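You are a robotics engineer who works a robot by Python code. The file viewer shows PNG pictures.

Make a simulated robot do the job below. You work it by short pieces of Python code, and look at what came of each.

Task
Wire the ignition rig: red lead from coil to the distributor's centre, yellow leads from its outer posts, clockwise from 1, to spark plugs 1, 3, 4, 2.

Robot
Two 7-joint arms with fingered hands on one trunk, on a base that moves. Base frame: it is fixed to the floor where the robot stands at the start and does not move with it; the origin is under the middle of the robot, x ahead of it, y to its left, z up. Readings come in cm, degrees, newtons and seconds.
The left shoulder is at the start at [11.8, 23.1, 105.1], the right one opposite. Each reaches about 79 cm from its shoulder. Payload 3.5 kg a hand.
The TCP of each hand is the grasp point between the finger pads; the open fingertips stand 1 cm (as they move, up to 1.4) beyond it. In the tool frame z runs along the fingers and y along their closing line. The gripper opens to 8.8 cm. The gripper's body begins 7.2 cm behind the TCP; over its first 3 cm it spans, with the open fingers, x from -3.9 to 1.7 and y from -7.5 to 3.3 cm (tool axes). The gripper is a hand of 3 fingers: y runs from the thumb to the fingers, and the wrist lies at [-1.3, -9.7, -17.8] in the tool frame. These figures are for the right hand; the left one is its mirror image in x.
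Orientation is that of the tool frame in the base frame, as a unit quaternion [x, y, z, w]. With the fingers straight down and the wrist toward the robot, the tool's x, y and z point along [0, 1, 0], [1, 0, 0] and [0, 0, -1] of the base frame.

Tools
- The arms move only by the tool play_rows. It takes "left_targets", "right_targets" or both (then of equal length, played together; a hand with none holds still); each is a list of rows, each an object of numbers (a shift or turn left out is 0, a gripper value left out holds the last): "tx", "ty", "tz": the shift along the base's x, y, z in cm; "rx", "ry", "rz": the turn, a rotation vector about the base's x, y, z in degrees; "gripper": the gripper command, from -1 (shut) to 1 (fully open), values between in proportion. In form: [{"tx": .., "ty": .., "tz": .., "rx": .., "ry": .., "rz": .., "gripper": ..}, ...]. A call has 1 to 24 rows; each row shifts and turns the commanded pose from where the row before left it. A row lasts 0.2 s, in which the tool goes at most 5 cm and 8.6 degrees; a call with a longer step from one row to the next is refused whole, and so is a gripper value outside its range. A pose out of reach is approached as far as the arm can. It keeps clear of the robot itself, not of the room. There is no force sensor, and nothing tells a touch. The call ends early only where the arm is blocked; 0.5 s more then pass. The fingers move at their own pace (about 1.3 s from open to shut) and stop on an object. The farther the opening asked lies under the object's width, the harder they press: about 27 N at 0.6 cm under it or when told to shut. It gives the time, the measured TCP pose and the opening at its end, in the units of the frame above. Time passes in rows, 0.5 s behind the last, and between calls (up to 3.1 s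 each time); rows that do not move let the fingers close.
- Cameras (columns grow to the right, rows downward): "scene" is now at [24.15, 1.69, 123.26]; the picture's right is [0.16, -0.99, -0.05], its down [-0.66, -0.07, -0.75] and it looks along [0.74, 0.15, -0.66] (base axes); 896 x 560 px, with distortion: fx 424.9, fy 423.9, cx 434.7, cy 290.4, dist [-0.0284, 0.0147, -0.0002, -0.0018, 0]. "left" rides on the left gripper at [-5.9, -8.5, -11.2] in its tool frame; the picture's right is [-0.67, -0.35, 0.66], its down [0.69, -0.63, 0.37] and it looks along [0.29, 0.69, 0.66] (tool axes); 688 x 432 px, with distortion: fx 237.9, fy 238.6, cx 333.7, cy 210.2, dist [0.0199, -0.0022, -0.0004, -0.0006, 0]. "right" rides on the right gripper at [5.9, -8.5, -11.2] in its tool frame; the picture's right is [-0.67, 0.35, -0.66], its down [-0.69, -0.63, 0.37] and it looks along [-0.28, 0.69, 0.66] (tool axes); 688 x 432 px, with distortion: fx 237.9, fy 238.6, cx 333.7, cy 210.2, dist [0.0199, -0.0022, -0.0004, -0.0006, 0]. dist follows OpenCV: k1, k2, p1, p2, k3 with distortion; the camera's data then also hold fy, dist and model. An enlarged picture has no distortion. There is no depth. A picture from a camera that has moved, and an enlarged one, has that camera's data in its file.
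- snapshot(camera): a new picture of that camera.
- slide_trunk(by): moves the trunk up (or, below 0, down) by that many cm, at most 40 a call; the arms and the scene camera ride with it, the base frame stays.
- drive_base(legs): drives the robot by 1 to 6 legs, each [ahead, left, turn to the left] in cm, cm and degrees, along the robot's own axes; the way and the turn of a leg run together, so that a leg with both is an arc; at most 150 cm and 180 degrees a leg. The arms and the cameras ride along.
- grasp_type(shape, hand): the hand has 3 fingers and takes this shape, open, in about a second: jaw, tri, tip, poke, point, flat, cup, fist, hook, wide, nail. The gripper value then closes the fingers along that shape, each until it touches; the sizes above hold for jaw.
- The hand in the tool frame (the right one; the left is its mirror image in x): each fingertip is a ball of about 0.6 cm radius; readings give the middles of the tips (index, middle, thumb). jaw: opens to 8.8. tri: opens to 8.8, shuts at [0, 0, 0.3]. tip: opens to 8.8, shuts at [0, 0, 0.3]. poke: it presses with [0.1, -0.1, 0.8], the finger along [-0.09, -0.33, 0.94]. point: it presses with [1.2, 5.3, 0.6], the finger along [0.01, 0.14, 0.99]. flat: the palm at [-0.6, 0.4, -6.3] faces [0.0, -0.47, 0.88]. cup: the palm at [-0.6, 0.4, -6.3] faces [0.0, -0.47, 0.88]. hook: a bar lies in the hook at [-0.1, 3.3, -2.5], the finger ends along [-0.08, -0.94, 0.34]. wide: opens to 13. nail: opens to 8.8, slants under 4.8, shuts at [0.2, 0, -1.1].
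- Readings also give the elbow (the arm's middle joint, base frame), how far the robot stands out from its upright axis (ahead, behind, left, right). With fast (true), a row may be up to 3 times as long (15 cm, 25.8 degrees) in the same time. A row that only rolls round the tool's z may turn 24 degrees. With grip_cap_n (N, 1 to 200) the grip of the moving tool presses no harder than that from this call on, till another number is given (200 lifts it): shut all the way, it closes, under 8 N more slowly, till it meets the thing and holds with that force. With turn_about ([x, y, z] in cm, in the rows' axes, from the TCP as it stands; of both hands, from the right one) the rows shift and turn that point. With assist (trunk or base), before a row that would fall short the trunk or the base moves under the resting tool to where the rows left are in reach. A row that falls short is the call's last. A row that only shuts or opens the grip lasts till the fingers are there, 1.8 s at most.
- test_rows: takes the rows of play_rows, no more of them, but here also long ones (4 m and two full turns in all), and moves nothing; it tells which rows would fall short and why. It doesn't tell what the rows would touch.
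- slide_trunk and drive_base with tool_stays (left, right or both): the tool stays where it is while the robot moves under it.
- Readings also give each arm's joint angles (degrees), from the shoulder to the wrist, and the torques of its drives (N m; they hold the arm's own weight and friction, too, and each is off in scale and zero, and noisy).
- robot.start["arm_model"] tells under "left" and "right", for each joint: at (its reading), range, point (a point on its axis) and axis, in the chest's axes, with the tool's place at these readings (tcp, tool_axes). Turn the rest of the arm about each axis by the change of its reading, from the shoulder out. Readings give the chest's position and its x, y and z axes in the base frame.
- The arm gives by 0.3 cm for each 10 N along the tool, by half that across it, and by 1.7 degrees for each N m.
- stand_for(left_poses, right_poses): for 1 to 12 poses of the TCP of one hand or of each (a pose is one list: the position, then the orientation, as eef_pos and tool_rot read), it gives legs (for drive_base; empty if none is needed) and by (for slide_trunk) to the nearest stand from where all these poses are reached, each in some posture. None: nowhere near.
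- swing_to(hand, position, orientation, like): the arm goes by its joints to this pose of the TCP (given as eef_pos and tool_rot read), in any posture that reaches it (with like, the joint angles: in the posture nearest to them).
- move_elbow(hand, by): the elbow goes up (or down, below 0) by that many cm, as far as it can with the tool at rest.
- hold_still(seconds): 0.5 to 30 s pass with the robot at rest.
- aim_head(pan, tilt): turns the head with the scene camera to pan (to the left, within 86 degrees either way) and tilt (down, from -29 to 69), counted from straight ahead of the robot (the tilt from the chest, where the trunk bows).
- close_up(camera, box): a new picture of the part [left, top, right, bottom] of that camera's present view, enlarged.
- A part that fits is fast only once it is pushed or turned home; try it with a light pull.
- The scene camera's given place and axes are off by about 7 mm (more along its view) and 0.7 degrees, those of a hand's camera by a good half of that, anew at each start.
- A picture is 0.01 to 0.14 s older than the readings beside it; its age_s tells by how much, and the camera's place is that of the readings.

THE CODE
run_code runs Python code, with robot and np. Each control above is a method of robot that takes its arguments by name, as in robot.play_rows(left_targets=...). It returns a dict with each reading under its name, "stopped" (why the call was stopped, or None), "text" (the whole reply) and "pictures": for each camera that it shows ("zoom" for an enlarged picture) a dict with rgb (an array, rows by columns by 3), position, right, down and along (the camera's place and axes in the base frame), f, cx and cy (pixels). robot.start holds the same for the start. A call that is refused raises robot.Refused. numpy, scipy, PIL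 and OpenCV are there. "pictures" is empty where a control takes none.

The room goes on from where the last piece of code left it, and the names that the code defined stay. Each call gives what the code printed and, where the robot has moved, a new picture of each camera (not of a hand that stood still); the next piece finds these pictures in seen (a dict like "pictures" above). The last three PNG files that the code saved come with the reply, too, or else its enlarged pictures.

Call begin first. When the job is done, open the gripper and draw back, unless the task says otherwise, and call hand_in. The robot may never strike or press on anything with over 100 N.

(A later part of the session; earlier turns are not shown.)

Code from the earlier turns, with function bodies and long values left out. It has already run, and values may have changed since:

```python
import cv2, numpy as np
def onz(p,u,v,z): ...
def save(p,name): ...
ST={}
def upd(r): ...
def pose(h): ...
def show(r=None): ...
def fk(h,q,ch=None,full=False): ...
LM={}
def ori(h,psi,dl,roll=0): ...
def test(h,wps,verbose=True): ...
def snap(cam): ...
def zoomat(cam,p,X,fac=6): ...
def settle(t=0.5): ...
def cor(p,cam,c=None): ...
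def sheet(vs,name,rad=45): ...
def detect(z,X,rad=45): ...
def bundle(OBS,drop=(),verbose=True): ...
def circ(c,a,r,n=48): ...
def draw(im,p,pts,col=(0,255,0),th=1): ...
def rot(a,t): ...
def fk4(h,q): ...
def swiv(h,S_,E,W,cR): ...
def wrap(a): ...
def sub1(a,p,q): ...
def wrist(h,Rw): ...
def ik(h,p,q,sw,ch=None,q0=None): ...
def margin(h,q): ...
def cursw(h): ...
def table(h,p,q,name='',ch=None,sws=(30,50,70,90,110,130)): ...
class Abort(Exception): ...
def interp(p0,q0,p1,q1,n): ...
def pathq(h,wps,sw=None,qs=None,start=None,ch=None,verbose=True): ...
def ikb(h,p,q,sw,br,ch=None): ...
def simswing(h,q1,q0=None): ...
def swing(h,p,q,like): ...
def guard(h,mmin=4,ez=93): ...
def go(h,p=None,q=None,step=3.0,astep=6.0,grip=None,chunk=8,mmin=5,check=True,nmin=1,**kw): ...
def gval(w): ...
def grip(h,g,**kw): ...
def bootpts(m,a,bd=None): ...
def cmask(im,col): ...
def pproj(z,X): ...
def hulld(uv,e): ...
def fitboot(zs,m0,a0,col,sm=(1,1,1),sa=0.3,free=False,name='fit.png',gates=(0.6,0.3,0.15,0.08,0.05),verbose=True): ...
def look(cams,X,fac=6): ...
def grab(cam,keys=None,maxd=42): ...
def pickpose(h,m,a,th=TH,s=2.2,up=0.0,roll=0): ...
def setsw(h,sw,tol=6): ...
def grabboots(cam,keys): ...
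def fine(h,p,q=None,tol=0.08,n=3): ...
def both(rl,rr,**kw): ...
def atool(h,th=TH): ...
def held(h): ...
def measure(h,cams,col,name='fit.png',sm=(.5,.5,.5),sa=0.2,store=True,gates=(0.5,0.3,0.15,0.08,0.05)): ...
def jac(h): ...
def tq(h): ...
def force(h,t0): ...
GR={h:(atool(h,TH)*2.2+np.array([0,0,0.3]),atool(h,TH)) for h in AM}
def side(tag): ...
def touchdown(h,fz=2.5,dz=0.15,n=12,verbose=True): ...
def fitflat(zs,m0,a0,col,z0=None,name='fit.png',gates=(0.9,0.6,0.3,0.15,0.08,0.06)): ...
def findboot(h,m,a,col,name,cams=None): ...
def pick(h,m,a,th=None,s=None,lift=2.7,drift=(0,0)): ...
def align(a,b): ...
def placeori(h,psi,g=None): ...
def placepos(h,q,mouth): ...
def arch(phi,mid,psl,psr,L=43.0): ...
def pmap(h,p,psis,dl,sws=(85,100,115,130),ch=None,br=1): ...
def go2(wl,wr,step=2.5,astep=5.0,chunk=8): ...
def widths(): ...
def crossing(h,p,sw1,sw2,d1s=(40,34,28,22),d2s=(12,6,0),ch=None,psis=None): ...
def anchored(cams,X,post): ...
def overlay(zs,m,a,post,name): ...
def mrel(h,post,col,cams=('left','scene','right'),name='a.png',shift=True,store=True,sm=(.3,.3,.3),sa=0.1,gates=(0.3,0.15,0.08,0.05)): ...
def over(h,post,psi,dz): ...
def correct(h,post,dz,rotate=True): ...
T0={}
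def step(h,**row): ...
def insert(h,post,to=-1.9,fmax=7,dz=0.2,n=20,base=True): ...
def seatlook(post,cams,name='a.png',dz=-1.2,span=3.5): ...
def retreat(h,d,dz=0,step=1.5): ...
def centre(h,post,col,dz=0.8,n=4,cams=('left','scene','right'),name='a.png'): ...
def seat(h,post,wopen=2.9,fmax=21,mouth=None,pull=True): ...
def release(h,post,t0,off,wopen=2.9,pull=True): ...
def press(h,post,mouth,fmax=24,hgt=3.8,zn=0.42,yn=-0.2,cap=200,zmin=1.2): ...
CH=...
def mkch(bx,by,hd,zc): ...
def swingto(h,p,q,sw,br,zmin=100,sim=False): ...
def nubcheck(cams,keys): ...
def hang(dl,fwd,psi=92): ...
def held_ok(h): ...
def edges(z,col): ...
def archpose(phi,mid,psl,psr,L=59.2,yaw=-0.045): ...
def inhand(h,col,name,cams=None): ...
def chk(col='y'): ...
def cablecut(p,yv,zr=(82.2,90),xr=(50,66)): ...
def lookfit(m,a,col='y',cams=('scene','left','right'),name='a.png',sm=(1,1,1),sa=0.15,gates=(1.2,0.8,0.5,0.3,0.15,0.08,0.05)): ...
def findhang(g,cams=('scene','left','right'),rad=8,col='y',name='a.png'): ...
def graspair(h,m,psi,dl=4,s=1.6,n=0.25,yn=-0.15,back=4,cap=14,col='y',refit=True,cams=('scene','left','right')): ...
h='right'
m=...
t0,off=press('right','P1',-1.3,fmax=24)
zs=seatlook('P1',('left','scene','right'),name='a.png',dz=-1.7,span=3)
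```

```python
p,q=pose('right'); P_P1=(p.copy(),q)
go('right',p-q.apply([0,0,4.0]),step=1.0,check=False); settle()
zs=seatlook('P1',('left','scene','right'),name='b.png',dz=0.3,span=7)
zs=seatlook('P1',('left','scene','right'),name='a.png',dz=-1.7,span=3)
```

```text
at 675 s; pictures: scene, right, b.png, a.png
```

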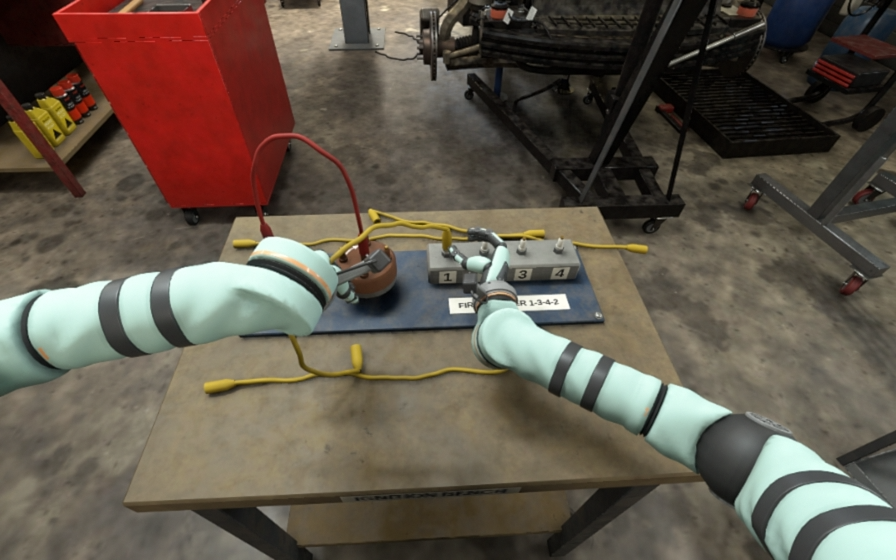

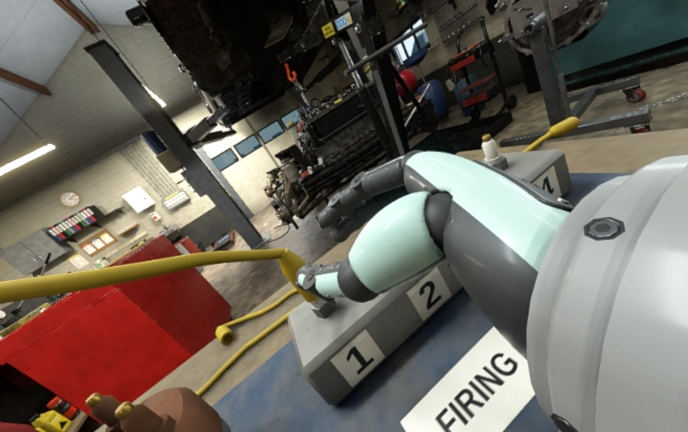

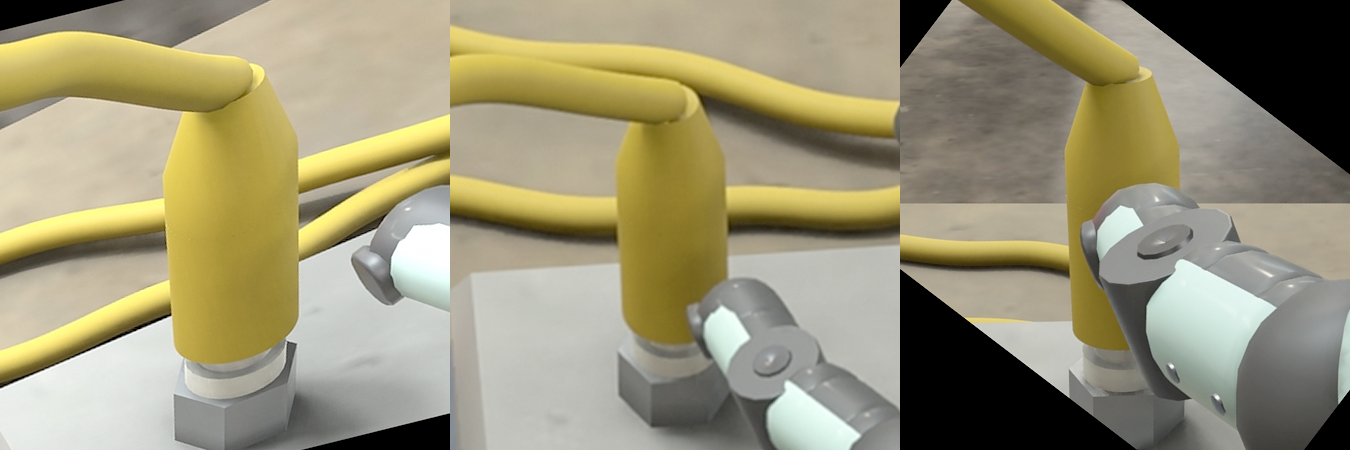

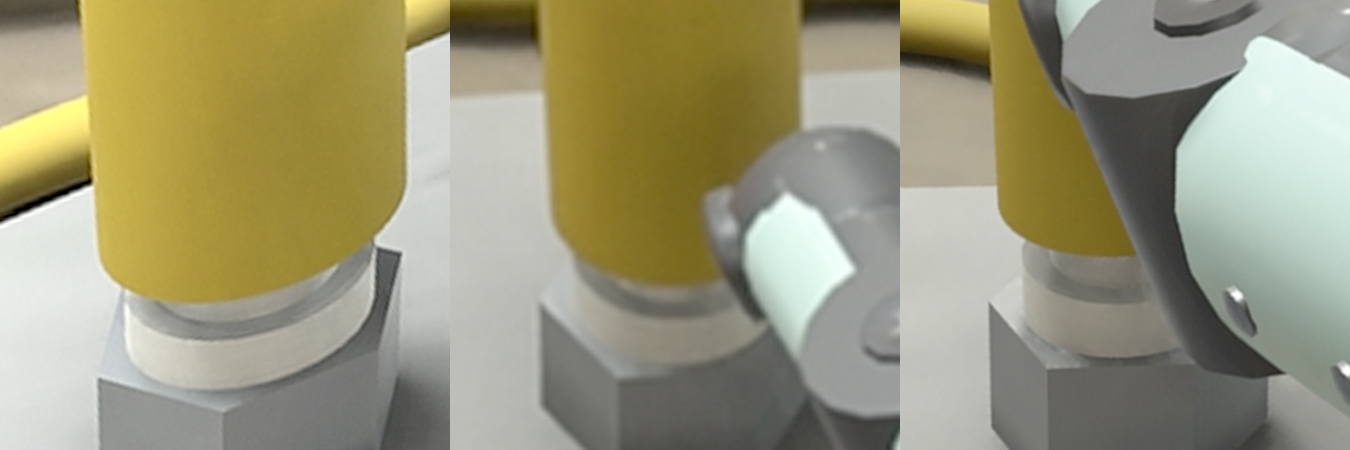

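```python
def press(h,post,mouth,fmax=24,hgt=3.8,zn=0.15,yn=-0.2,cap=200,zmin=1.0,ratio=0.55):
    mz=LM[post][2]+mouth
    p,q=pose(h); off=q.apply([0,yn,zn]); tgt=np.r_[LM[post][:2],mz+hgt]-off
    go(h,tgt,step=0.7,check=False); print('fine',fine(h,tgt,n=3,tol=0.1))
    step(h,tz=0.1); step(h,tz=-0.15); settle(); t0=tq(h)
    grip(h,-1,grip_cap_n=cap); settle(); print(ST[h+'_gripper_width'],ST[h+'_fingertips'],force(h,t0))
    F=force(h,t0); e=pose(h)[0]+off-LM[post]
    for i in range(20):
        lat=np.clip(-e[:2]*0.4,-0.06,0.06)*(np.linalg.norm(e[:2])>0.15)
        step(h,tz=-0.2,tx=lat[0],ty=lat[1]); F=force(h,t0); e=pose(h)[0]+off-LM[post]
        zh=q.apply([0,0,1]); zh[2]=0; zh/=np.linalg.norm(zh); yh=q.apply([0,1,0]); yh[2]=0; yh/=np.linalg.norm(yh)
        print('  ',e,F,'side y,z',round(F@yh,1),round(F@zh,1),ST[h+'_gripper_width'])
        if F[2]>fmax or e[2]<zmin or np.linalg.norm(e[:2])>0.5: break
        if np.linalg.norm(F[:2])>max(7,ratio*F[2]): print('side force'); break
    return t0,off
t0,off=press('right','P1',-1.57,zn=0.1)
zs=seatlook('P1',('left','scene','right'),name='b.png',dz=0.3,span=7)
```

```text
fine [ 0.01  0.06 -0.07]
0.81 [[0.58, 0.67, 0.32], [-0.8, 0.84, 0.32], [0.14, -1.1, 0.19]] [ 0.29 -0.04  2.1 ]
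   [0.09 0.15 2.27] [ 0.06 -0.73  7.18] side y,z 0.6 -0.4 0.47
   [0.05 0.11 2.2 ] [ 0.59 -0.45 11.93] side y,z 0.7 0.2 0.47
   [0.11 0.07 2.09] [-2.98 -2.35 15.18] side y,z -0.2 -3.8 0.47
   [ 0.03 -0.05  1.82] [-2.16 -1.78 13.11] side y,z -0.1 -2.8 0.47
   [0.05 0.06 1.65] [-2.74 -2.35 13.81] side y,z -0.1 -3.6 0.47
   [ 0.02 -0.04  1.74] [-2.79 -1.63 17.68] side y,z -0.7 -3.2 0.47
   [0.13 0.14 1.43] [-1.59  0.75 18.64] side y,z -1.6 -0.7 0.46
   [0.11 0.23 1.27] [-4.16  0.66 23.12] side y,z -3.3 -2.7 0.43
   [0.09 0.2  1.18] [-4.24  0.39 26.04] side y,z -3.1 -2.9 0.42
at 688 s; pictures: scene, right, b.png
```

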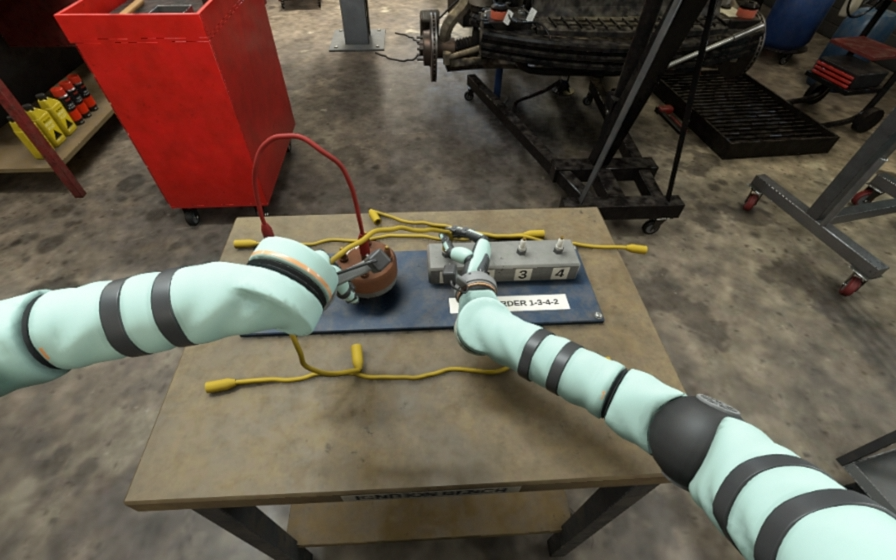

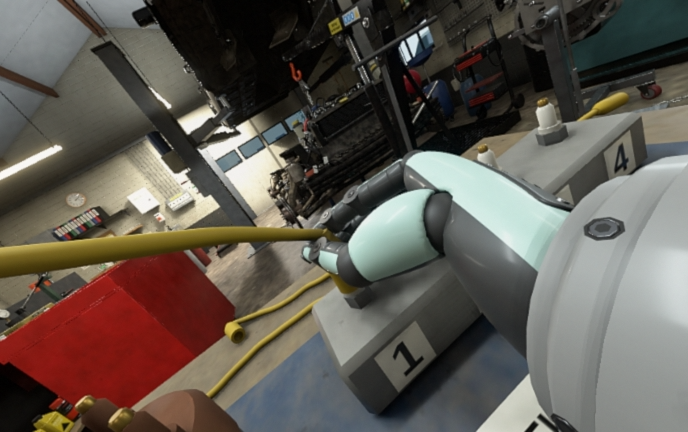

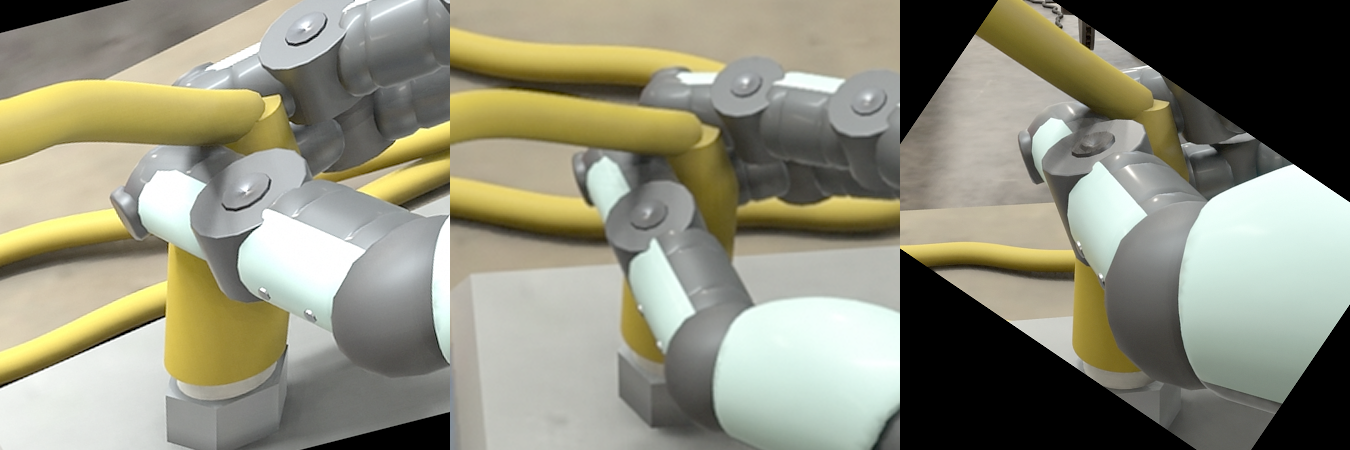

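```python
release('right','P1',t0,off)
p,q=pose('right')
step('right',tz=0.6)
p,q=pose('right'); go('right',p-q.apply([0,0,5.0]),step=1.0,check=False); settle()
zs=seatlook('P1',('left','scene','right'),name='b.png',dz=0.3,span=7)
zs=seatlook('P1',('left','scene','right'),name='a.png',dz=-1.7,span=3)
show()
```

```text
pull [0.1  0.11 1.52] [ 4.53  5.73 -2.36]
left [65.98 19.92 97.12] x [-0.5   0.76 -0.41] y [0.84 0.55 0.  ] z [ 0.23 -0.34 -0.91] w 0.44 q [62.7, 51.8, -60.6, 122.0, 66.4, -108.3, 153.9] elb [45.15, 48.82, 111.65]
right [79.9   2.81 93.15] x [0.04 0.19 0.98] y [ 0.66 -0.74  0.11] z [ 0.75  0.65 -0.16] w 3.1 q [45.4, 25.6, -56.5, 81.4, 120.9, 59.8, -22.4] elb [42.21, -23.75, 98.69]
t 694.4 base [15.89, 7.79, 0.0] chest [16.19, 7.98, 119.13] trunk [-26.7, 18.7] out [66.4, 25.7, 47.8, 39.1]
at 694 s; pictures: scene, right, b.png, a.png
```

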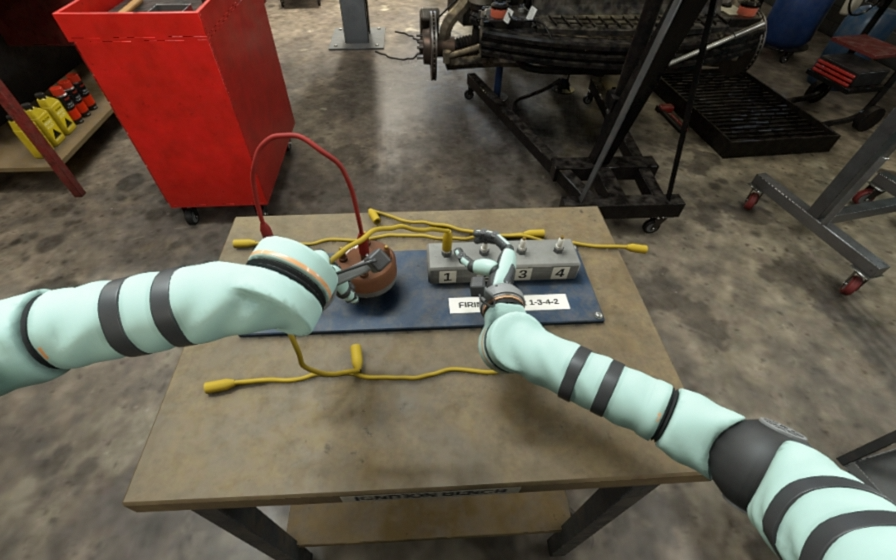

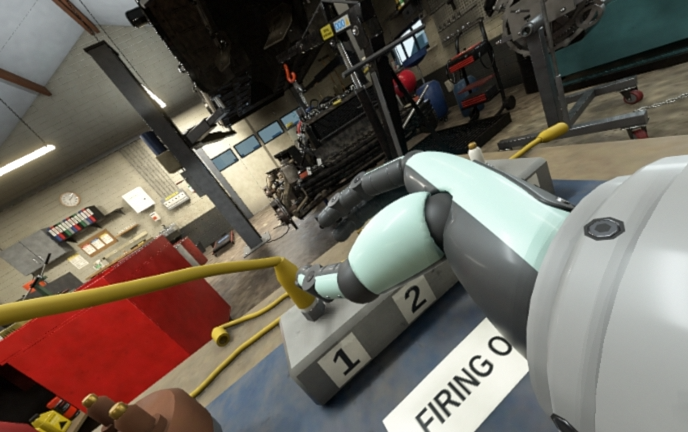

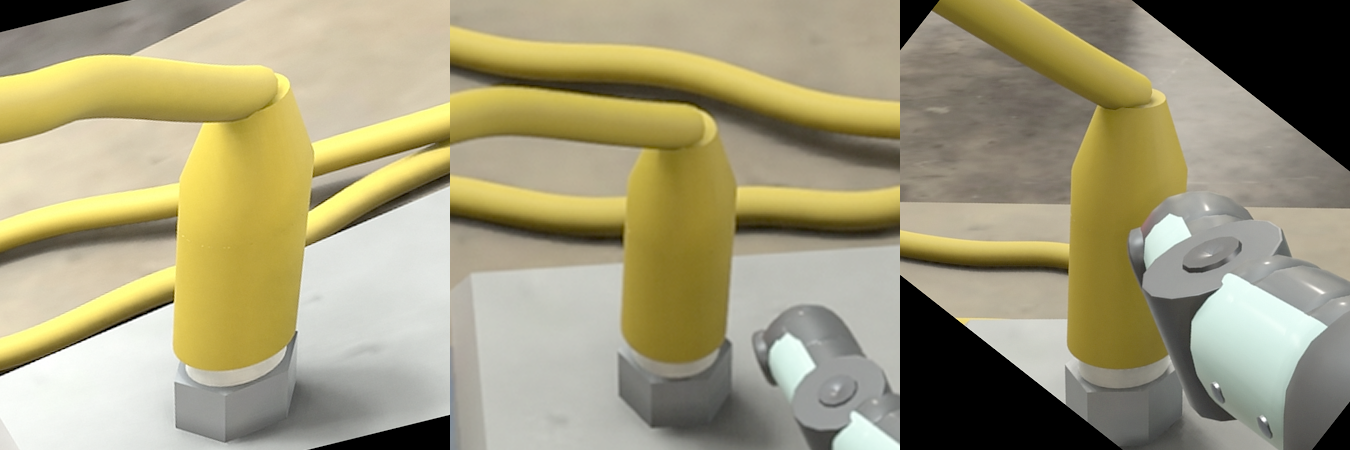

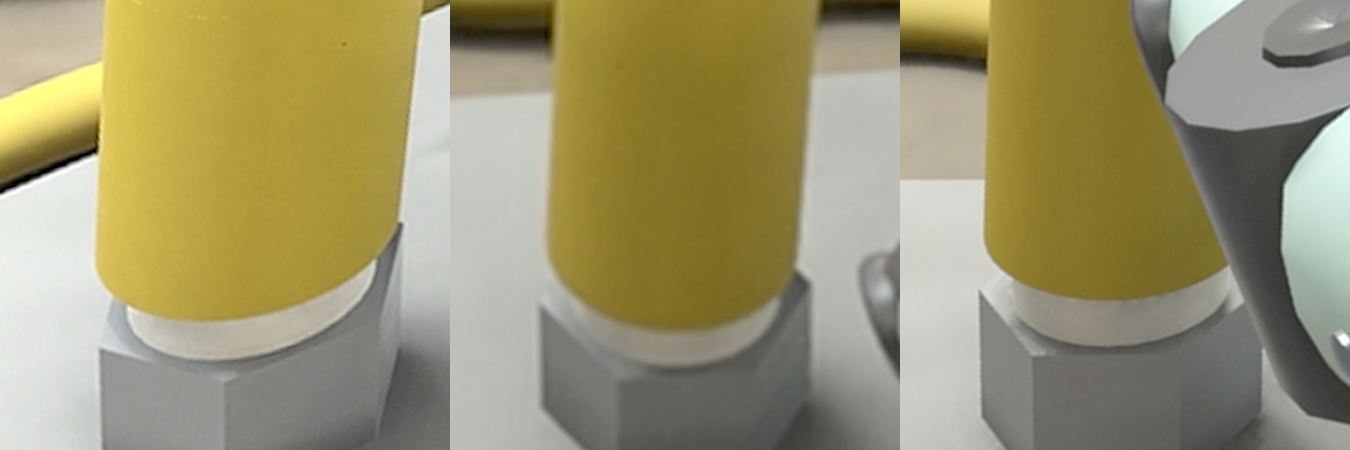

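```python
print(cursw('left'),cursw('right'))
for P,ps,dl in [((66,22,106),-57,60),((66,22,113),-57,55),((70,16,114),-50,45),((70,16,114),-40,55),((70,16,114),-30,55),((70,16,114),-57,35)]:
    for sw in (70,85,100):
        r=ik('left',np.array(P,float),ori('left',ps,dl),sw)
        print(P,ps,dl,sw,[np.round(x).astype(int).tolist() for x in r[0]] if r else None)
```

```text
79.1850257070964 58.945983326808715
(66, 22, 106) -57 60 70 [[59, 54, -41, 127, 77, -115, 149], [59, 54, -41, 127, -179, 115, -107]]
(66, 22, 106) -57 60 85 [[71, 63, -57, 127, 76, -102, 153], [71, 63, -57, 127, -168, 102, -90]]
(66, 22, 106) -57 60 100 [[89, 68, -78, 128, 74, -89, 158], [89, 68, -78, 128, -159, 89, -75]]
(66, 22, 113) -57 55 70 [[65, 57, -35, 127, 86, -117, 152], [65, 57, -35, 127, -172, 117, -107]]
(66, 22, 113) -57 55 85 [[77, 67, -52, 128, 84, -102, 153], [77, 67, -52, 128, -159, 102, -90]]
(66, 22, 113) -57 55 100 [[96, 74, -75, 129, 81, -86, 155], [96, 74, -75, 129, -149, 86, -75]]
(70, 16, 114) -50 45 70 [[71, 47, -44, 120, 74, -116, 164], [71, 47, -44, 120, 176, 116, -94]]
(70, 16, 114) -50 45 85 [[83, 55, -58, 120, 74, -104, 169], [83, 55, -58, 120, -172, 104, -77]]
(70, 16, 114) -50 45 100 [[97, 60, -77, 121, 73, -92, 173], [97, 60, -77, 121, -161, 92, -61]]
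(70, 16, 114) -40 55 70 [[78, 40, -46, 112, 94, -144, -177], [78, 40, -46, 112, 160, 144, -111]]
(70, 16, 114) -40 55 85 [[89, 47, -60, 113, 93, -128, -178], [89, 47, -60, 113, -179, 128, -89]]
(70, 16, 114) -40 55 100 [[101, 52, -76, 113, 92, -112, -179], [101, 52, -76, 113, -161, 112, -72]]
(70, 16, 114) -30 55 70 [[80, 35, -47, 109, 113, -169, -148], [80, 35, -47, 109, 135, 169, -126]]
(70, 16, 114) -30 55 85 [[90, 43, -61, 109, 103, -144, -159], [90, 43, -61, 109, 170, 144, -93]]
(70, 16, 114) -30 55 100 [[102, 47, -76, 110, 101, -126, -163], [102, 47, -76, 110, -168, 126, -72]]
(70, 16, 114) -57 35 70 [[64, 52, -42, 123, 60, -94, 155], [64, 52, -42, 123, -176, 94, -82]]
(70, 16, 114) -57 35 85 [[76, 61, -57, 124, 59, -84, 163], [76, 61, -57, 124, -170, 84, -66]]
(70, 16, 114) -57 35 100 [[93, 66, -78, 124, 56, -74, 172], [93, 66, -78, 124, -165, 74, -50]]
at 694 s; pictures: none, as the robot has not moved
```

```python
retreat('right',4,dz=3)
go('right',(69,-1,99),ori('right',48,4),step=2)
grip('right',gval(6))
t0=tq('left')
for P,dl in [((66,21,102),62),((66,22,107),58),((66,22,111),55)]:
    go('left',P,ori('left',-57,dl),step=1.0,astep=2); settle(); print(P,force('left',t0))
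show()
```

```text
(66, 21, 102) [-1.63  0.62  1.43]
(66, 22, 107) [-3.67  0.76  2.2 ]
(66, 22, 111) [-3.85  1.19  2.67]
left [ 65.96  21.81 111.05] x [-0.45  0.69 -0.58] y [ 0.84  0.54 -0.  ] z [ 0.31 -0.48 -0.82] w 0.49 q [71.5, 64.6, -48.0, 129.0, 81.7, -104.5, 153.4] elb [43.42, 52.59, 118.85]
right [69.02 -1.08 99.23] x [0.05 0.05 1.  ] y [ 0.74 -0.67  0.  ] z [ 0.67  0.74 -0.07] w 5.81 q [33.2, 42.7, -53.0, 116.8, 126.3, 65.2, -27.7] elb [36.24, -33.38, 99.06]
t 704.0 base [15.89, 7.79, 0.0] chest [16.13, 7.94, 118.95] trunk [-26.7, 18.7] out [56.6, 25.7, 51.8, 48.1]
at 704 s; pictures: scene, right, left
```

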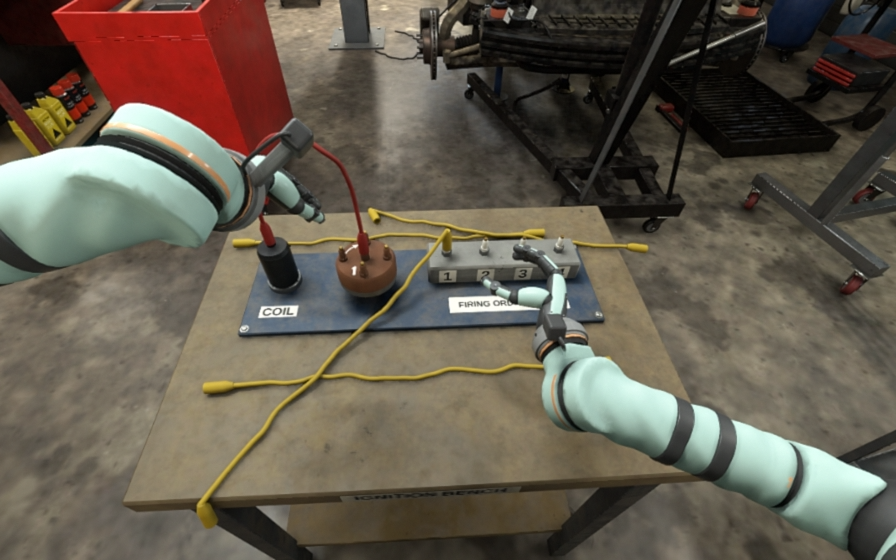

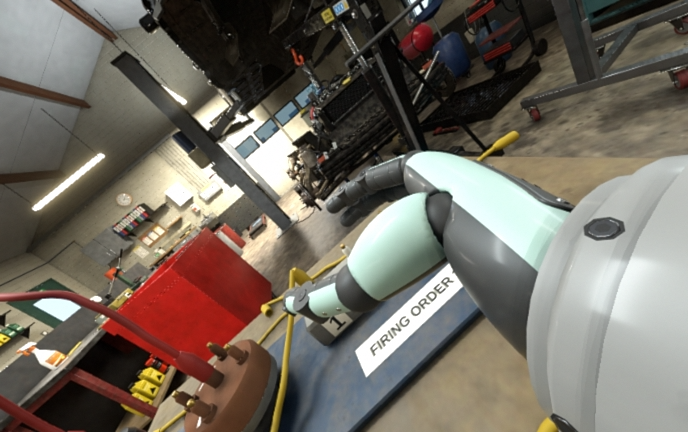

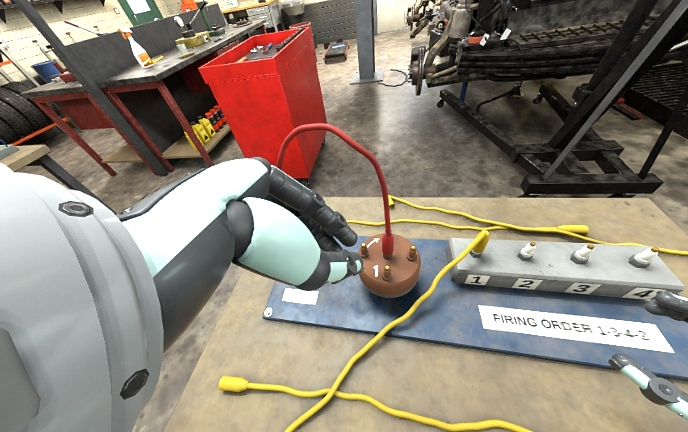

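```python
zs=seatlook('P1',('left','scene','right'),name='b.png',dz=0.3,span=7)
p=cor(snap('scene'),'scene')
X=onz(p,207,515,80.5) if 1 else None
print(X)
z=cor(zoomat('scene',p,X,5),'scene'); save(z['rgb'],'a.png')
```

```text
[42.12 37.85 80.5 ]
at 705 s; pictures: b.png, a.png
```

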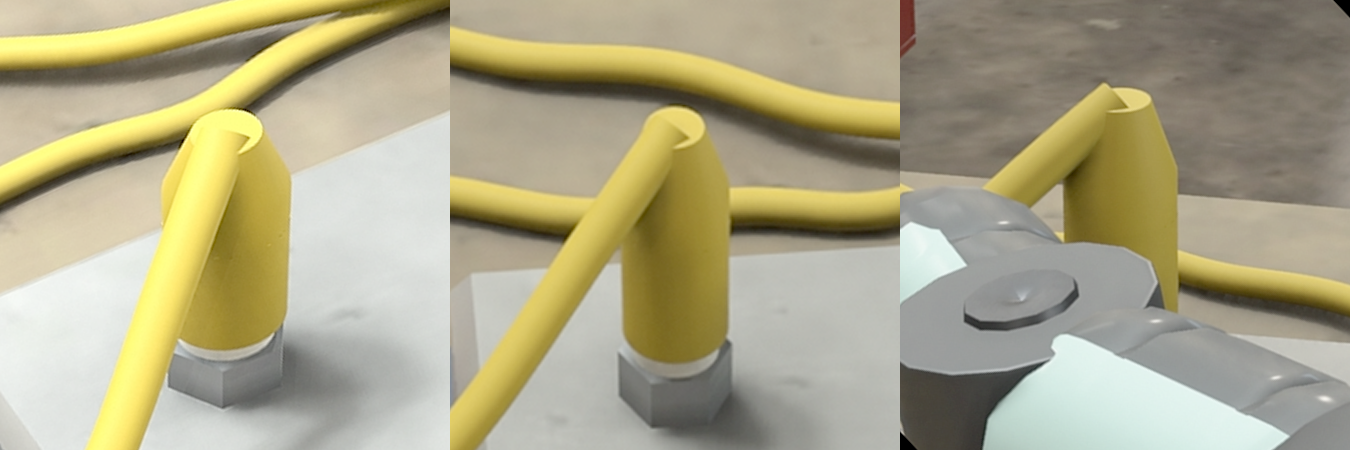

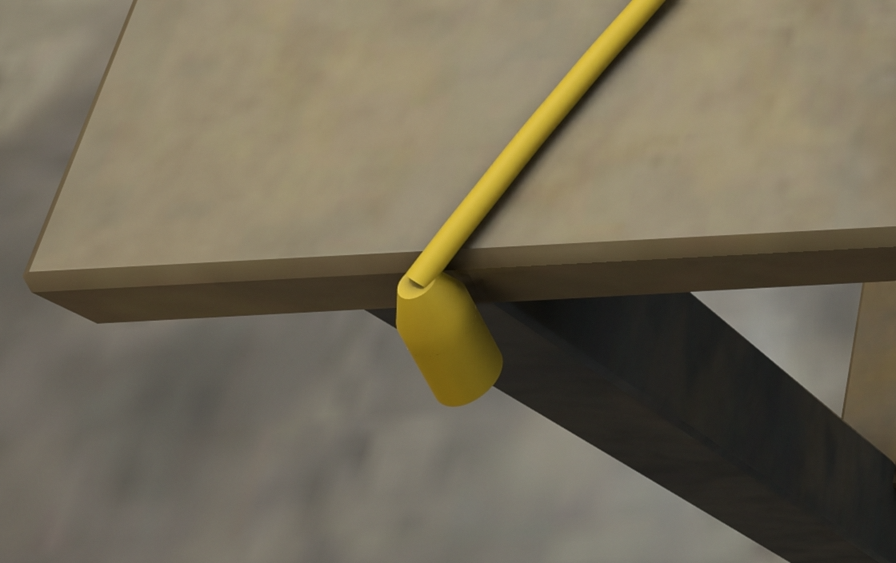

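```python
z0=z
m,a=fitboot([z0],np.array([42.6,38.2,78.2]),np.array([0,0,-1.]),'y',sm=(.6,.6,.3),sa=0.1,name='a.png')
print(CH)
Pg=np.array([42.4,38.2,79.8])
res=[]
for hd in (0,10,20,30,40):
  for bx in (-25,-15,-5,5):
    for by in (-10,0,10,20,30):
      for zc in (105,112,119):
        ch=mkch(bx,by,hd,zc)
        for sw in (40,60,80,100):
            r=ik('left',Pg,ori('left',0,4),sw,ch)
            if r and r[0]:
                q=r[0][1]; res.append((min(margin('left',q),abs(q[5])),hd,bx,by,zc,sw,np.round(q).astype(int).tolist(),np.round(r[1]).tolist()))
for hd in (0,10,20,30,40):
    rr=sorted([x for x in res if x[1]==hd],key=lambda x:-x[0])[:4]
    for x in rr: print(round(x[0]),x[1:])
```

```text
mouth [41.77 38.16 78.05] axis [-0.309, -0.045, -0.95] n [147] 
[(array([  5.43,   0.17, 103.53]), 16.75), (array([  4.25,  -0.2 , 107.17]), 14.2), (array([  1.11,  -0.16, 115.41]), 7.76), (array([ -0.44,   0.09, 119.6 ]), 5.27)]
65 (0, -5, -10, 119, 80, [7, 47, -36, 79, 99, 72, 13], [2.0, 35.0, 97.0])
58 (0, -5, -10, 119, 100, [17, 55, -57, 80, 106, 85, 17], [6.0, 37.0, 100.0])
58 (0, -5, 0, 119, 60, [7, 36, -38, 86, 93, 82, -2], [2.0, 40.0, 93.0])
58 (0, -5, 0, 119, 80, [17, 46, -57, 86, 98, 97, 0], [7.0, 43.0, 97.0])
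62 (10, -5, -10, 119, 80, [23, 43, -51, 72, 102, 71, 15], [2.0, 34.0, 97.0])
61 (10, -5, 0, 119, 80, [31, 39, -69, 79, 103, 94, 2], [6.0, 42.0, 97.0])
58 (10, -5, -10, 119, 60, [15, 35, -32, 72, 94, 58, 12], [-0.0, 31.0, 94.0])
57 (10, -15, 0, 112, 60, [35, 35, -46, 81, 107, 80, -11], [0.0, 41.0, 89.0])
61 (20, 5, -10, 119, 80, [19, 45, -55, 83, 97, 72, 13], [2.0, 35.0, 97.0])
61 (20, 5, -10, 119, 100, [32, 50, -77, 83, 103, 86, 16], [6.0, 37.0, 100.0])
58 (20, -5, -10, 119, 80, [36, 35, -63, 61, 105, 68, 18], [2.0, 32.0, 97.0])
56 (20, 5, -10, 119, 60, [10, 36, -36, 82, 91, 56, 12], [-1.0, 31.0, 93.0])
61 (30, 5, -10, 119, 80, [32, 38, -67, 74, 100, 69, 16], [2.0, 33.0, 97.0])
57 (30, 5, -10, 119, 100, [44, 41, -88, 74, 107, 82, 19], [6.0, 35.0, 100.0])
56 (30, 5, 0, 119, 80, [39, 33, -84, 82, 101, 93, 2], [6.0, 42.0, 97.0])
55 (30, 5, -10, 119, 60, [22, 32, -48, 74, 93, 55, 14], [-1.0, 30.0, 94.0])
55 (40, 5, -10, 112, 60, [34, 35, -54, 89, 108, 57, -4], [-3.0, 32.0, 88.0])
53 (40, 5, -10, 112, 80, [47, 41, -73, 89, 111, 72, 3], [0.0, 36.0, 93.0])
52 (40, 5, -10, 119, 100, [52, 29, -95, 64, 111, 75, 25], [5.0, 32.0, 100.0])
51 (40, 5, -10, 119, 80, [42, 28, -76, 63, 102, 64, 21], [2.0, 31.0, 97.0])
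at 705 s; pictures: a.png
```

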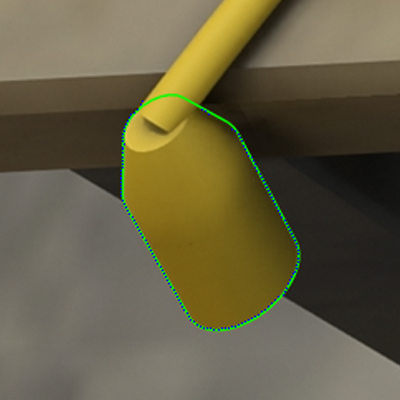

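```python
MB,AB=m.copy(),a.copy()
for (bx,by),P,ps,dl in [((0,-5),(34,38,95),0,22),((0,-5),(42.2,38.2,79.6),0,22),((0,-5),(42,38,94),0,6),((0,-5),(50,41,97),-15,6),((10,0),(58,40,98),-25,6),((16,4),(66,32,99),-40,6),((16,4),(75.7,20,96),-48,6),((16,4),(75.7,20,92.6),-48,6),((16,8),(75.7,20,92.6),-48,6)]:
    ch=mkch(bx,by,0,119); s=''
    for sw in (60,80,100,115):
        r=ik('left',np.array(P,float),ori('left',ps,dl),sw,ch)
        s+=f'\n     sw{sw} '+(str(np.round(r[0][1]).astype(int).tolist())+f' m{margin("left",r[0][1]):.0f} ez{r[1][2]:.0f}' if r and r[0] else 'None')
    print((bx,by),P,ps,dl,s)
```

```text
(0, -5) (34, 38, 95) 0 22 
     sw60 [-28, 41, 0, 141, 127, 79, -52] m3 ez99
     sw80 [-27, 60, -9, 141, 122, 91, -39] m3 ez105
     sw100 [-19, 77, -23, 141, 119, 104, -28] m3 ez111
     sw115 [-4, 89, -43, 142, 118, 113, -20] m2 ez116
(0, -5) (42.2, 38.2, 79.6) 0 22 
     sw60 [-8, 39, -21, 102, 114, 69, -25] m42 ez95
     sw80 [0, 53, -37, 103, 115, 83, -17] m41 ez99
     sw100 [14, 63, -60, 104, 118, 95, -9] m40 ez103
     sw115 [28, 67, -80, 104, 121, 103, -2] m40 ez106
(0, -5) (42, 38, 94) 0 6 
     sw60 [-12, 45, -13, 122, 110, 76, -26] m22 ez97
     sw80 [-6, 61, -27, 123, 109, 92, -19] m21 ez103
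     sw100 [9, 74, -49, 124, 108, 108, -13] m20 ez109
     sw115 [30, 80, -75, 124, 108, 119, -8] m20 ez113
(0, -5) (50, 41, 97) -15 6 
     sw60 [-5, 47, -1, 110, 137, 43, -26] m27 ez98
     sw80 [-2, 63, -15, 110, 129, 54, -8] m34 ez104
     sw100 [8, 78, -35, 111, 125, 66, 5] m33 ez111
     sw115 [26, 86, -61, 112, 123, 76, 14] m32 ez115
(10, 0) (58, 40, 98) -25 6 
     sw60 [-9, 47, -1, 118, 143, 37, -30] m21 ez98
     sw80 [-7, 64, -14, 119, 129, 49, -9] m25 ez105
     sw100 [4, 79, -33, 119, 122, 62, 5] m25 ez111
     sw115 [24, 88, -60, 120, 118, 73, 14] m24 ez116
(16, 4) (66, 32, 99) -40 6 
     sw60 [2, 50, -16, 122, 145, 39, -33] m19 ez98
     sw80 [10, 65, -32, 122, 131, 50, -11] m22 ez105
     sw100 [29, 78, -58, 123, 122, 63, 4] m21 ez112
     sw115 [53, 82, -88, 124, 117, 74, 12] m20 ez117
(16, 4) (75.7, 20, 96) -48 6 
     sw60 [30, 42, -40, 99, 136, 39, -21] m28 ez98
     sw80 [43, 52, -60, 100, 129, 50, -4] m35 ez104
     sw100 [60, 57, -84, 100, 126, 62, 10] m38 ez110
     sw115 [73, 56, -103, 100, 125, 71, 19] m39 ez115
(16, 4) (75.7, 20, 92.6) -48 6 
     sw60 [29, 40, -42, 94, 128, 36, -12] m36 ez97
     sw80 [41, 49, -62, 95, 122, 49, 3] m42 ez103
     sw100 [57, 53, -85, 95, 121, 62, 14] m43 ez108
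     sw115 [69, 52, -103, 95, 121, 71, 21] m43 ez112
(16, 8) (75.7, 20, 92.6) -48 6 
     sw60 [33, 37, -48, 93, 126, 44, -13] m38 ez98
     sw80 [46, 45, -68, 94, 123, 56, -1] m41 ez103
     sw100 [61, 48, -90, 94, 123, 68, 10] m41 ez108
     sw115 [73, 46, -106, 94, 125, 76, 18] m39 ez112
at 705 s; pictures: none, as the robot has not moved
```

```python
upd(robot.grasp_type(shape='tri',hand='left'))
go('right',(69,-1,103),step=2)
r=upd(robot.drive_base(legs=[[-20,-12,0]])); print(r['stopped']); show()
swingto('left',np.array([46,34,106.]),ori('left',0,22),90,+1,zmin=96)
show()
```

```text
None
left [ 46.04   9.74 111.14] x [-0.44  0.69 -0.58] y [ 0.84  0.54 -0.  ] z [ 0.31 -0.48 -0.82] w 8.09 q [71.4, 64.7, -47.9, 129.0, 81.8, -104.4, 153.3] elb [23.86, 40.8, 119.11]
right [ 48.92 -13.03 102.86] x [0.05 0.05 1.  ] y [ 0.74 -0.67 -0.  ] z [ 0.67  0.74 -0.07] w 5.81 q [36.4, 44.6, -51.5, 121.7, 131.4, 69.9, -33.4] elb [17.77, -45.79, 100.43]
t 708.7 base [-3.77, -4.08, 0.1] chest [-3.75, -4.43, 119.0] trunk [-26.6, 18.9] out [56.4, 25.7, 51.7, 48.7]
swing left [ 38.  79. -44. 132. 144. 119. -46.] tcp box [ 34.16  -2.07 106.  ] [ 49.72  33.99 124.9 ]
  -> [37.5, 79.1, -43.5, 132.7, 142.9, 120.5, -47.4]
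left [ 46.01  33.93 105.98] x [-0.37 -0.   -0.93] y [ 0.  1. -0.] z [ 0.93 -0.   -0.37] w 8.08 q [37.5, 79.1, -43.5, 132.7, 142.9, 120.5, -47.4] elb [12.34, 47.76, 114.81]
right [ 48.95 -13.02 102.79] x [0.05 0.05 1.  ] y [ 0.74 -0.67  0.  ] z [ 0.67  0.74 -0.07] w 5.81 q [36.5, 44.5, -51.5, 121.6, 131.4, 69.8, -33.3] elb [17.43, -45.8, 100.55]
t 713.4 base [-3.75, -4.06, 0.1] chest [-3.67, -4.2, 118.96] trunk [-26.6, 18.9] out [56.5, 25.7, 58.3, 48.6]
at 713 s; pictures: scene, right, left
```

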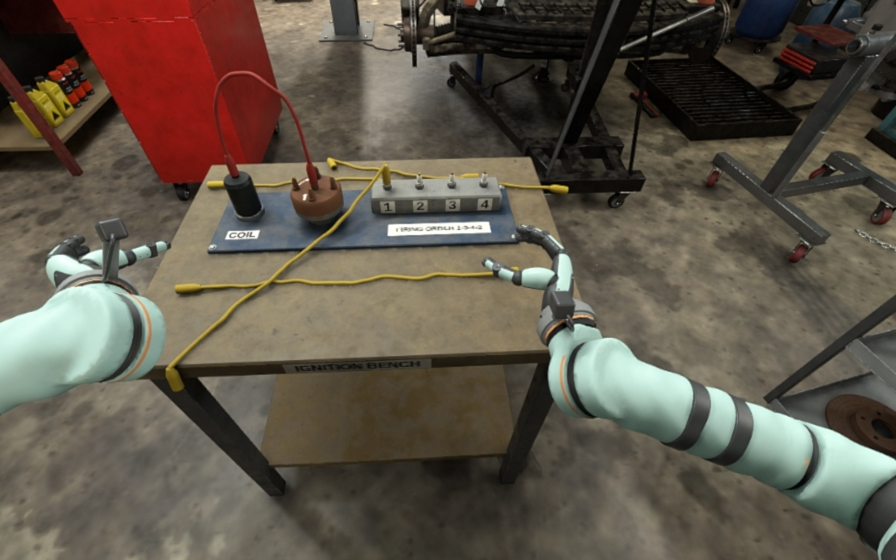

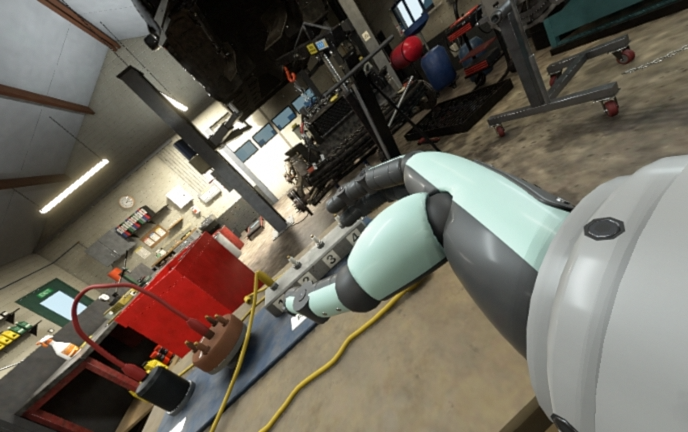

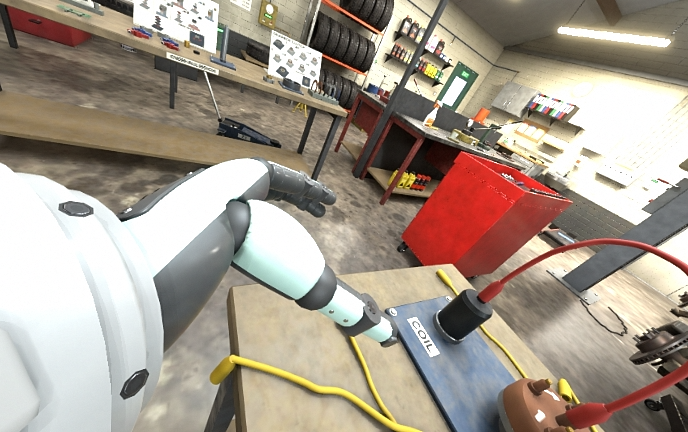

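```python
m,a=lookfit(MB,AB,'y',('scene','left'),'b.png',sm=(.5,.5,.4),sa=0.1,gates=(0.6,0.3,0.15,0.08,0.05))
grip('left',gval(4.2))
q=ori('left',0,22); z=q.apply([0,0,1])
tgt=lambda m,a,s=1.6,n=0.25,yn=-0.15: m-a*s-q.apply([0,yn,n])
go('left',(40,38,94),q,step=2.5)
go('left',tgt(m,a)-5*z+[0,0,3],q,step=2.5)
go('left',tgt(m,a)-4.5*z,q,step=1.5); settle()
m,a=lookfit(m,a,'y',('scene','left'),'a.png',sm=(.4,.4,.4),sa=0.1,gates=(0.5,0.3,0.15,0.08,0.05))
show()
```

```text
mouth [41.66 38.08 78.38] axis [-0.3, -0.024, -0.954] n [165, 177] 
mouth [41.39 37.71 78.94] axis [-0.279, -0.012, -0.96] n [163, 81] 
left [37.59 38.14 81.74] x [-0.37 -0.   -0.93] y [-0.  1. -0.] z [ 0.93 -0.   -0.37] w 4.16 q [10.5, 64.8, -56.3, 110.6, 116.6, 99.0, -14.0] elb [4.74, 45.79, 104.3]
right [ 48.94 -13.02 102.8 ] x [0.05 0.05 1.  ] y [ 0.74 -0.67  0.  ] z [ 0.67  0.74 -0.07] w 5.81 q [36.5, 44.5, -51.5, 121.6, 131.4, 69.8, -33.3] elb [17.43, -45.8, 100.55]
t 722.3 base [-3.75, -4.06, 0.1] chest [-3.7, -4.2, 118.96] trunk [-26.6, 18.9] out [56.5, 25.7, 57.3, 48.6]
at 722 s; pictures: scene, left, b.png, a.png
```

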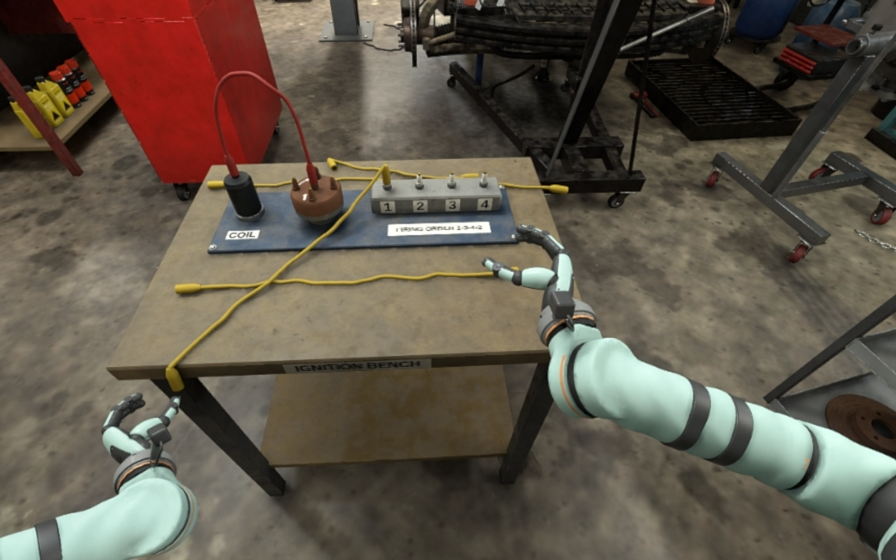

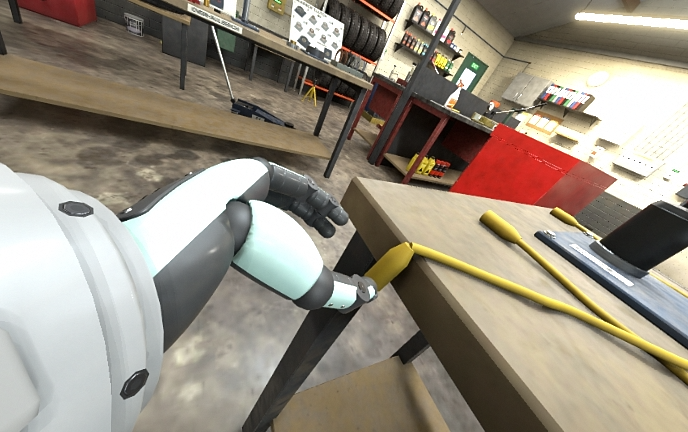

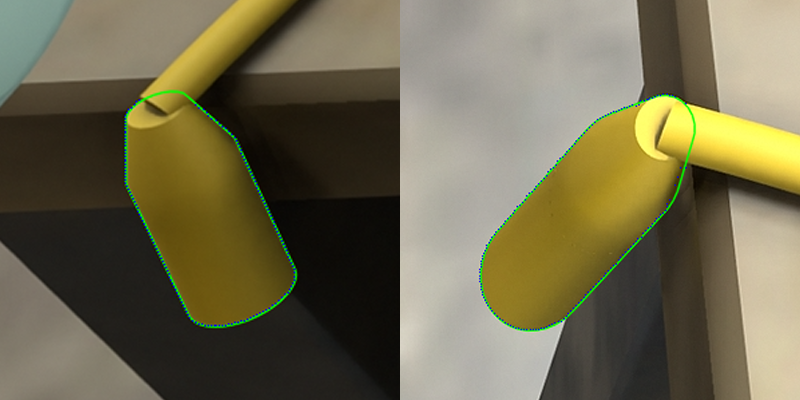

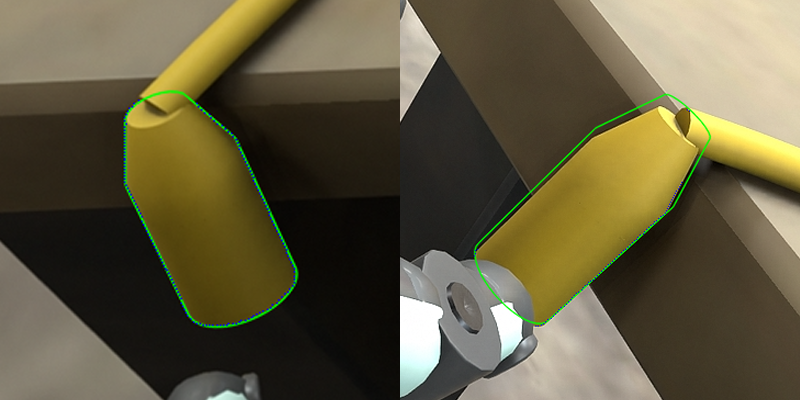

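```python
m1,a1=np.array([41.66,38.08,78.38]),np.array([-0.3,-0.024,-0.954])
m,a=lookfit(m1,a1,'y',('left',),'a.png',sm=(.25,.25,.25),sa=0.05,gates=(0.7,0.5,0.3,0.15,0.08,0.05))
m2,a2=lookfit(m,a,'y',('left','scene'),'b.png',sm=(.25,.25,.25),sa=0.05,gates=(0.5,0.4,0.3))
```

```text
mouth [41.85 38.   78.36] axis [-0.294, -0.021, -0.956] n [177] 
mouth [41.43 37.74 78.82] axis [-0.289, -0.019, -0.957] n [185, 169]
at 722 s; pictures: a.png, b.png
```

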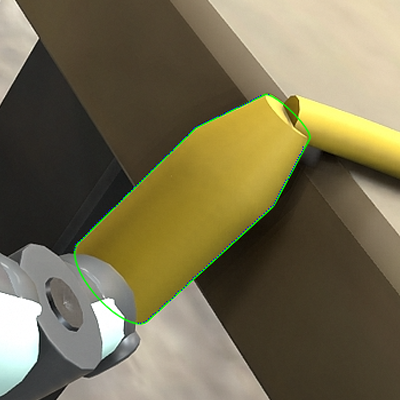

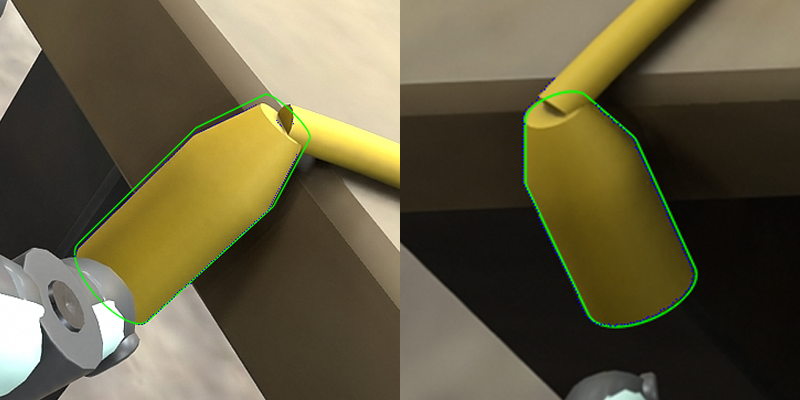

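```python
h='left'; grip(h,gval(3.0))
T=tgt(m,a,s=1.65,n=0.25,yn=-0.15)
go(h,T-1.0*z,q,step=0.8); print(fine(h,T-1.0*z,q,n=2,tol=0.1))
m,a=lookfit(m,a,'y',('left',),'b.png',sm=(.15,.15,.15),sa=0.04,gates=(0.3,0.15,0.08,0.05))
T=tgt(m,a,s=1.65,n=0.25,yn=-0.15)
t0=tq(h); go(h,T,q,step=0.4); print(fine(h,T,q,n=2,tol=0.1),force(h,t0))
grip(h,-1,grip_cap_n=14); settle(0.8); p_,q_=pose(h); GR[h]=(q_.inv().apply(m-p_),q_.inv().apply(a)); print('closed',ST[h+'_gripper_width'],ST[h+'_fingertips'],force(h,t0))
inhand(h,'y','a.png',cams=['left'])
```

```text
[-0.03 -0.11  0.19]
mouth [41.67 38.06 78.29] axis [-0.296, -0.021, -0.955] n [143] 
[ 0.02  0.03 -0.01] [ 0.13  0.45 -0.3 ]
closed 1.16 [[-0.84, 1.07, 0.29], [0.64, 0.94, 0.27], [-0.14, -1.27, 0.24]] [-0.65 -0.27 -0.25]
left s 1.55 nearest [-0.08 -0.12  0.44] theta 81 ay -0.075 n [147] w 1.16
at 732 s; pictures: scene, left, b.png, a.png
```

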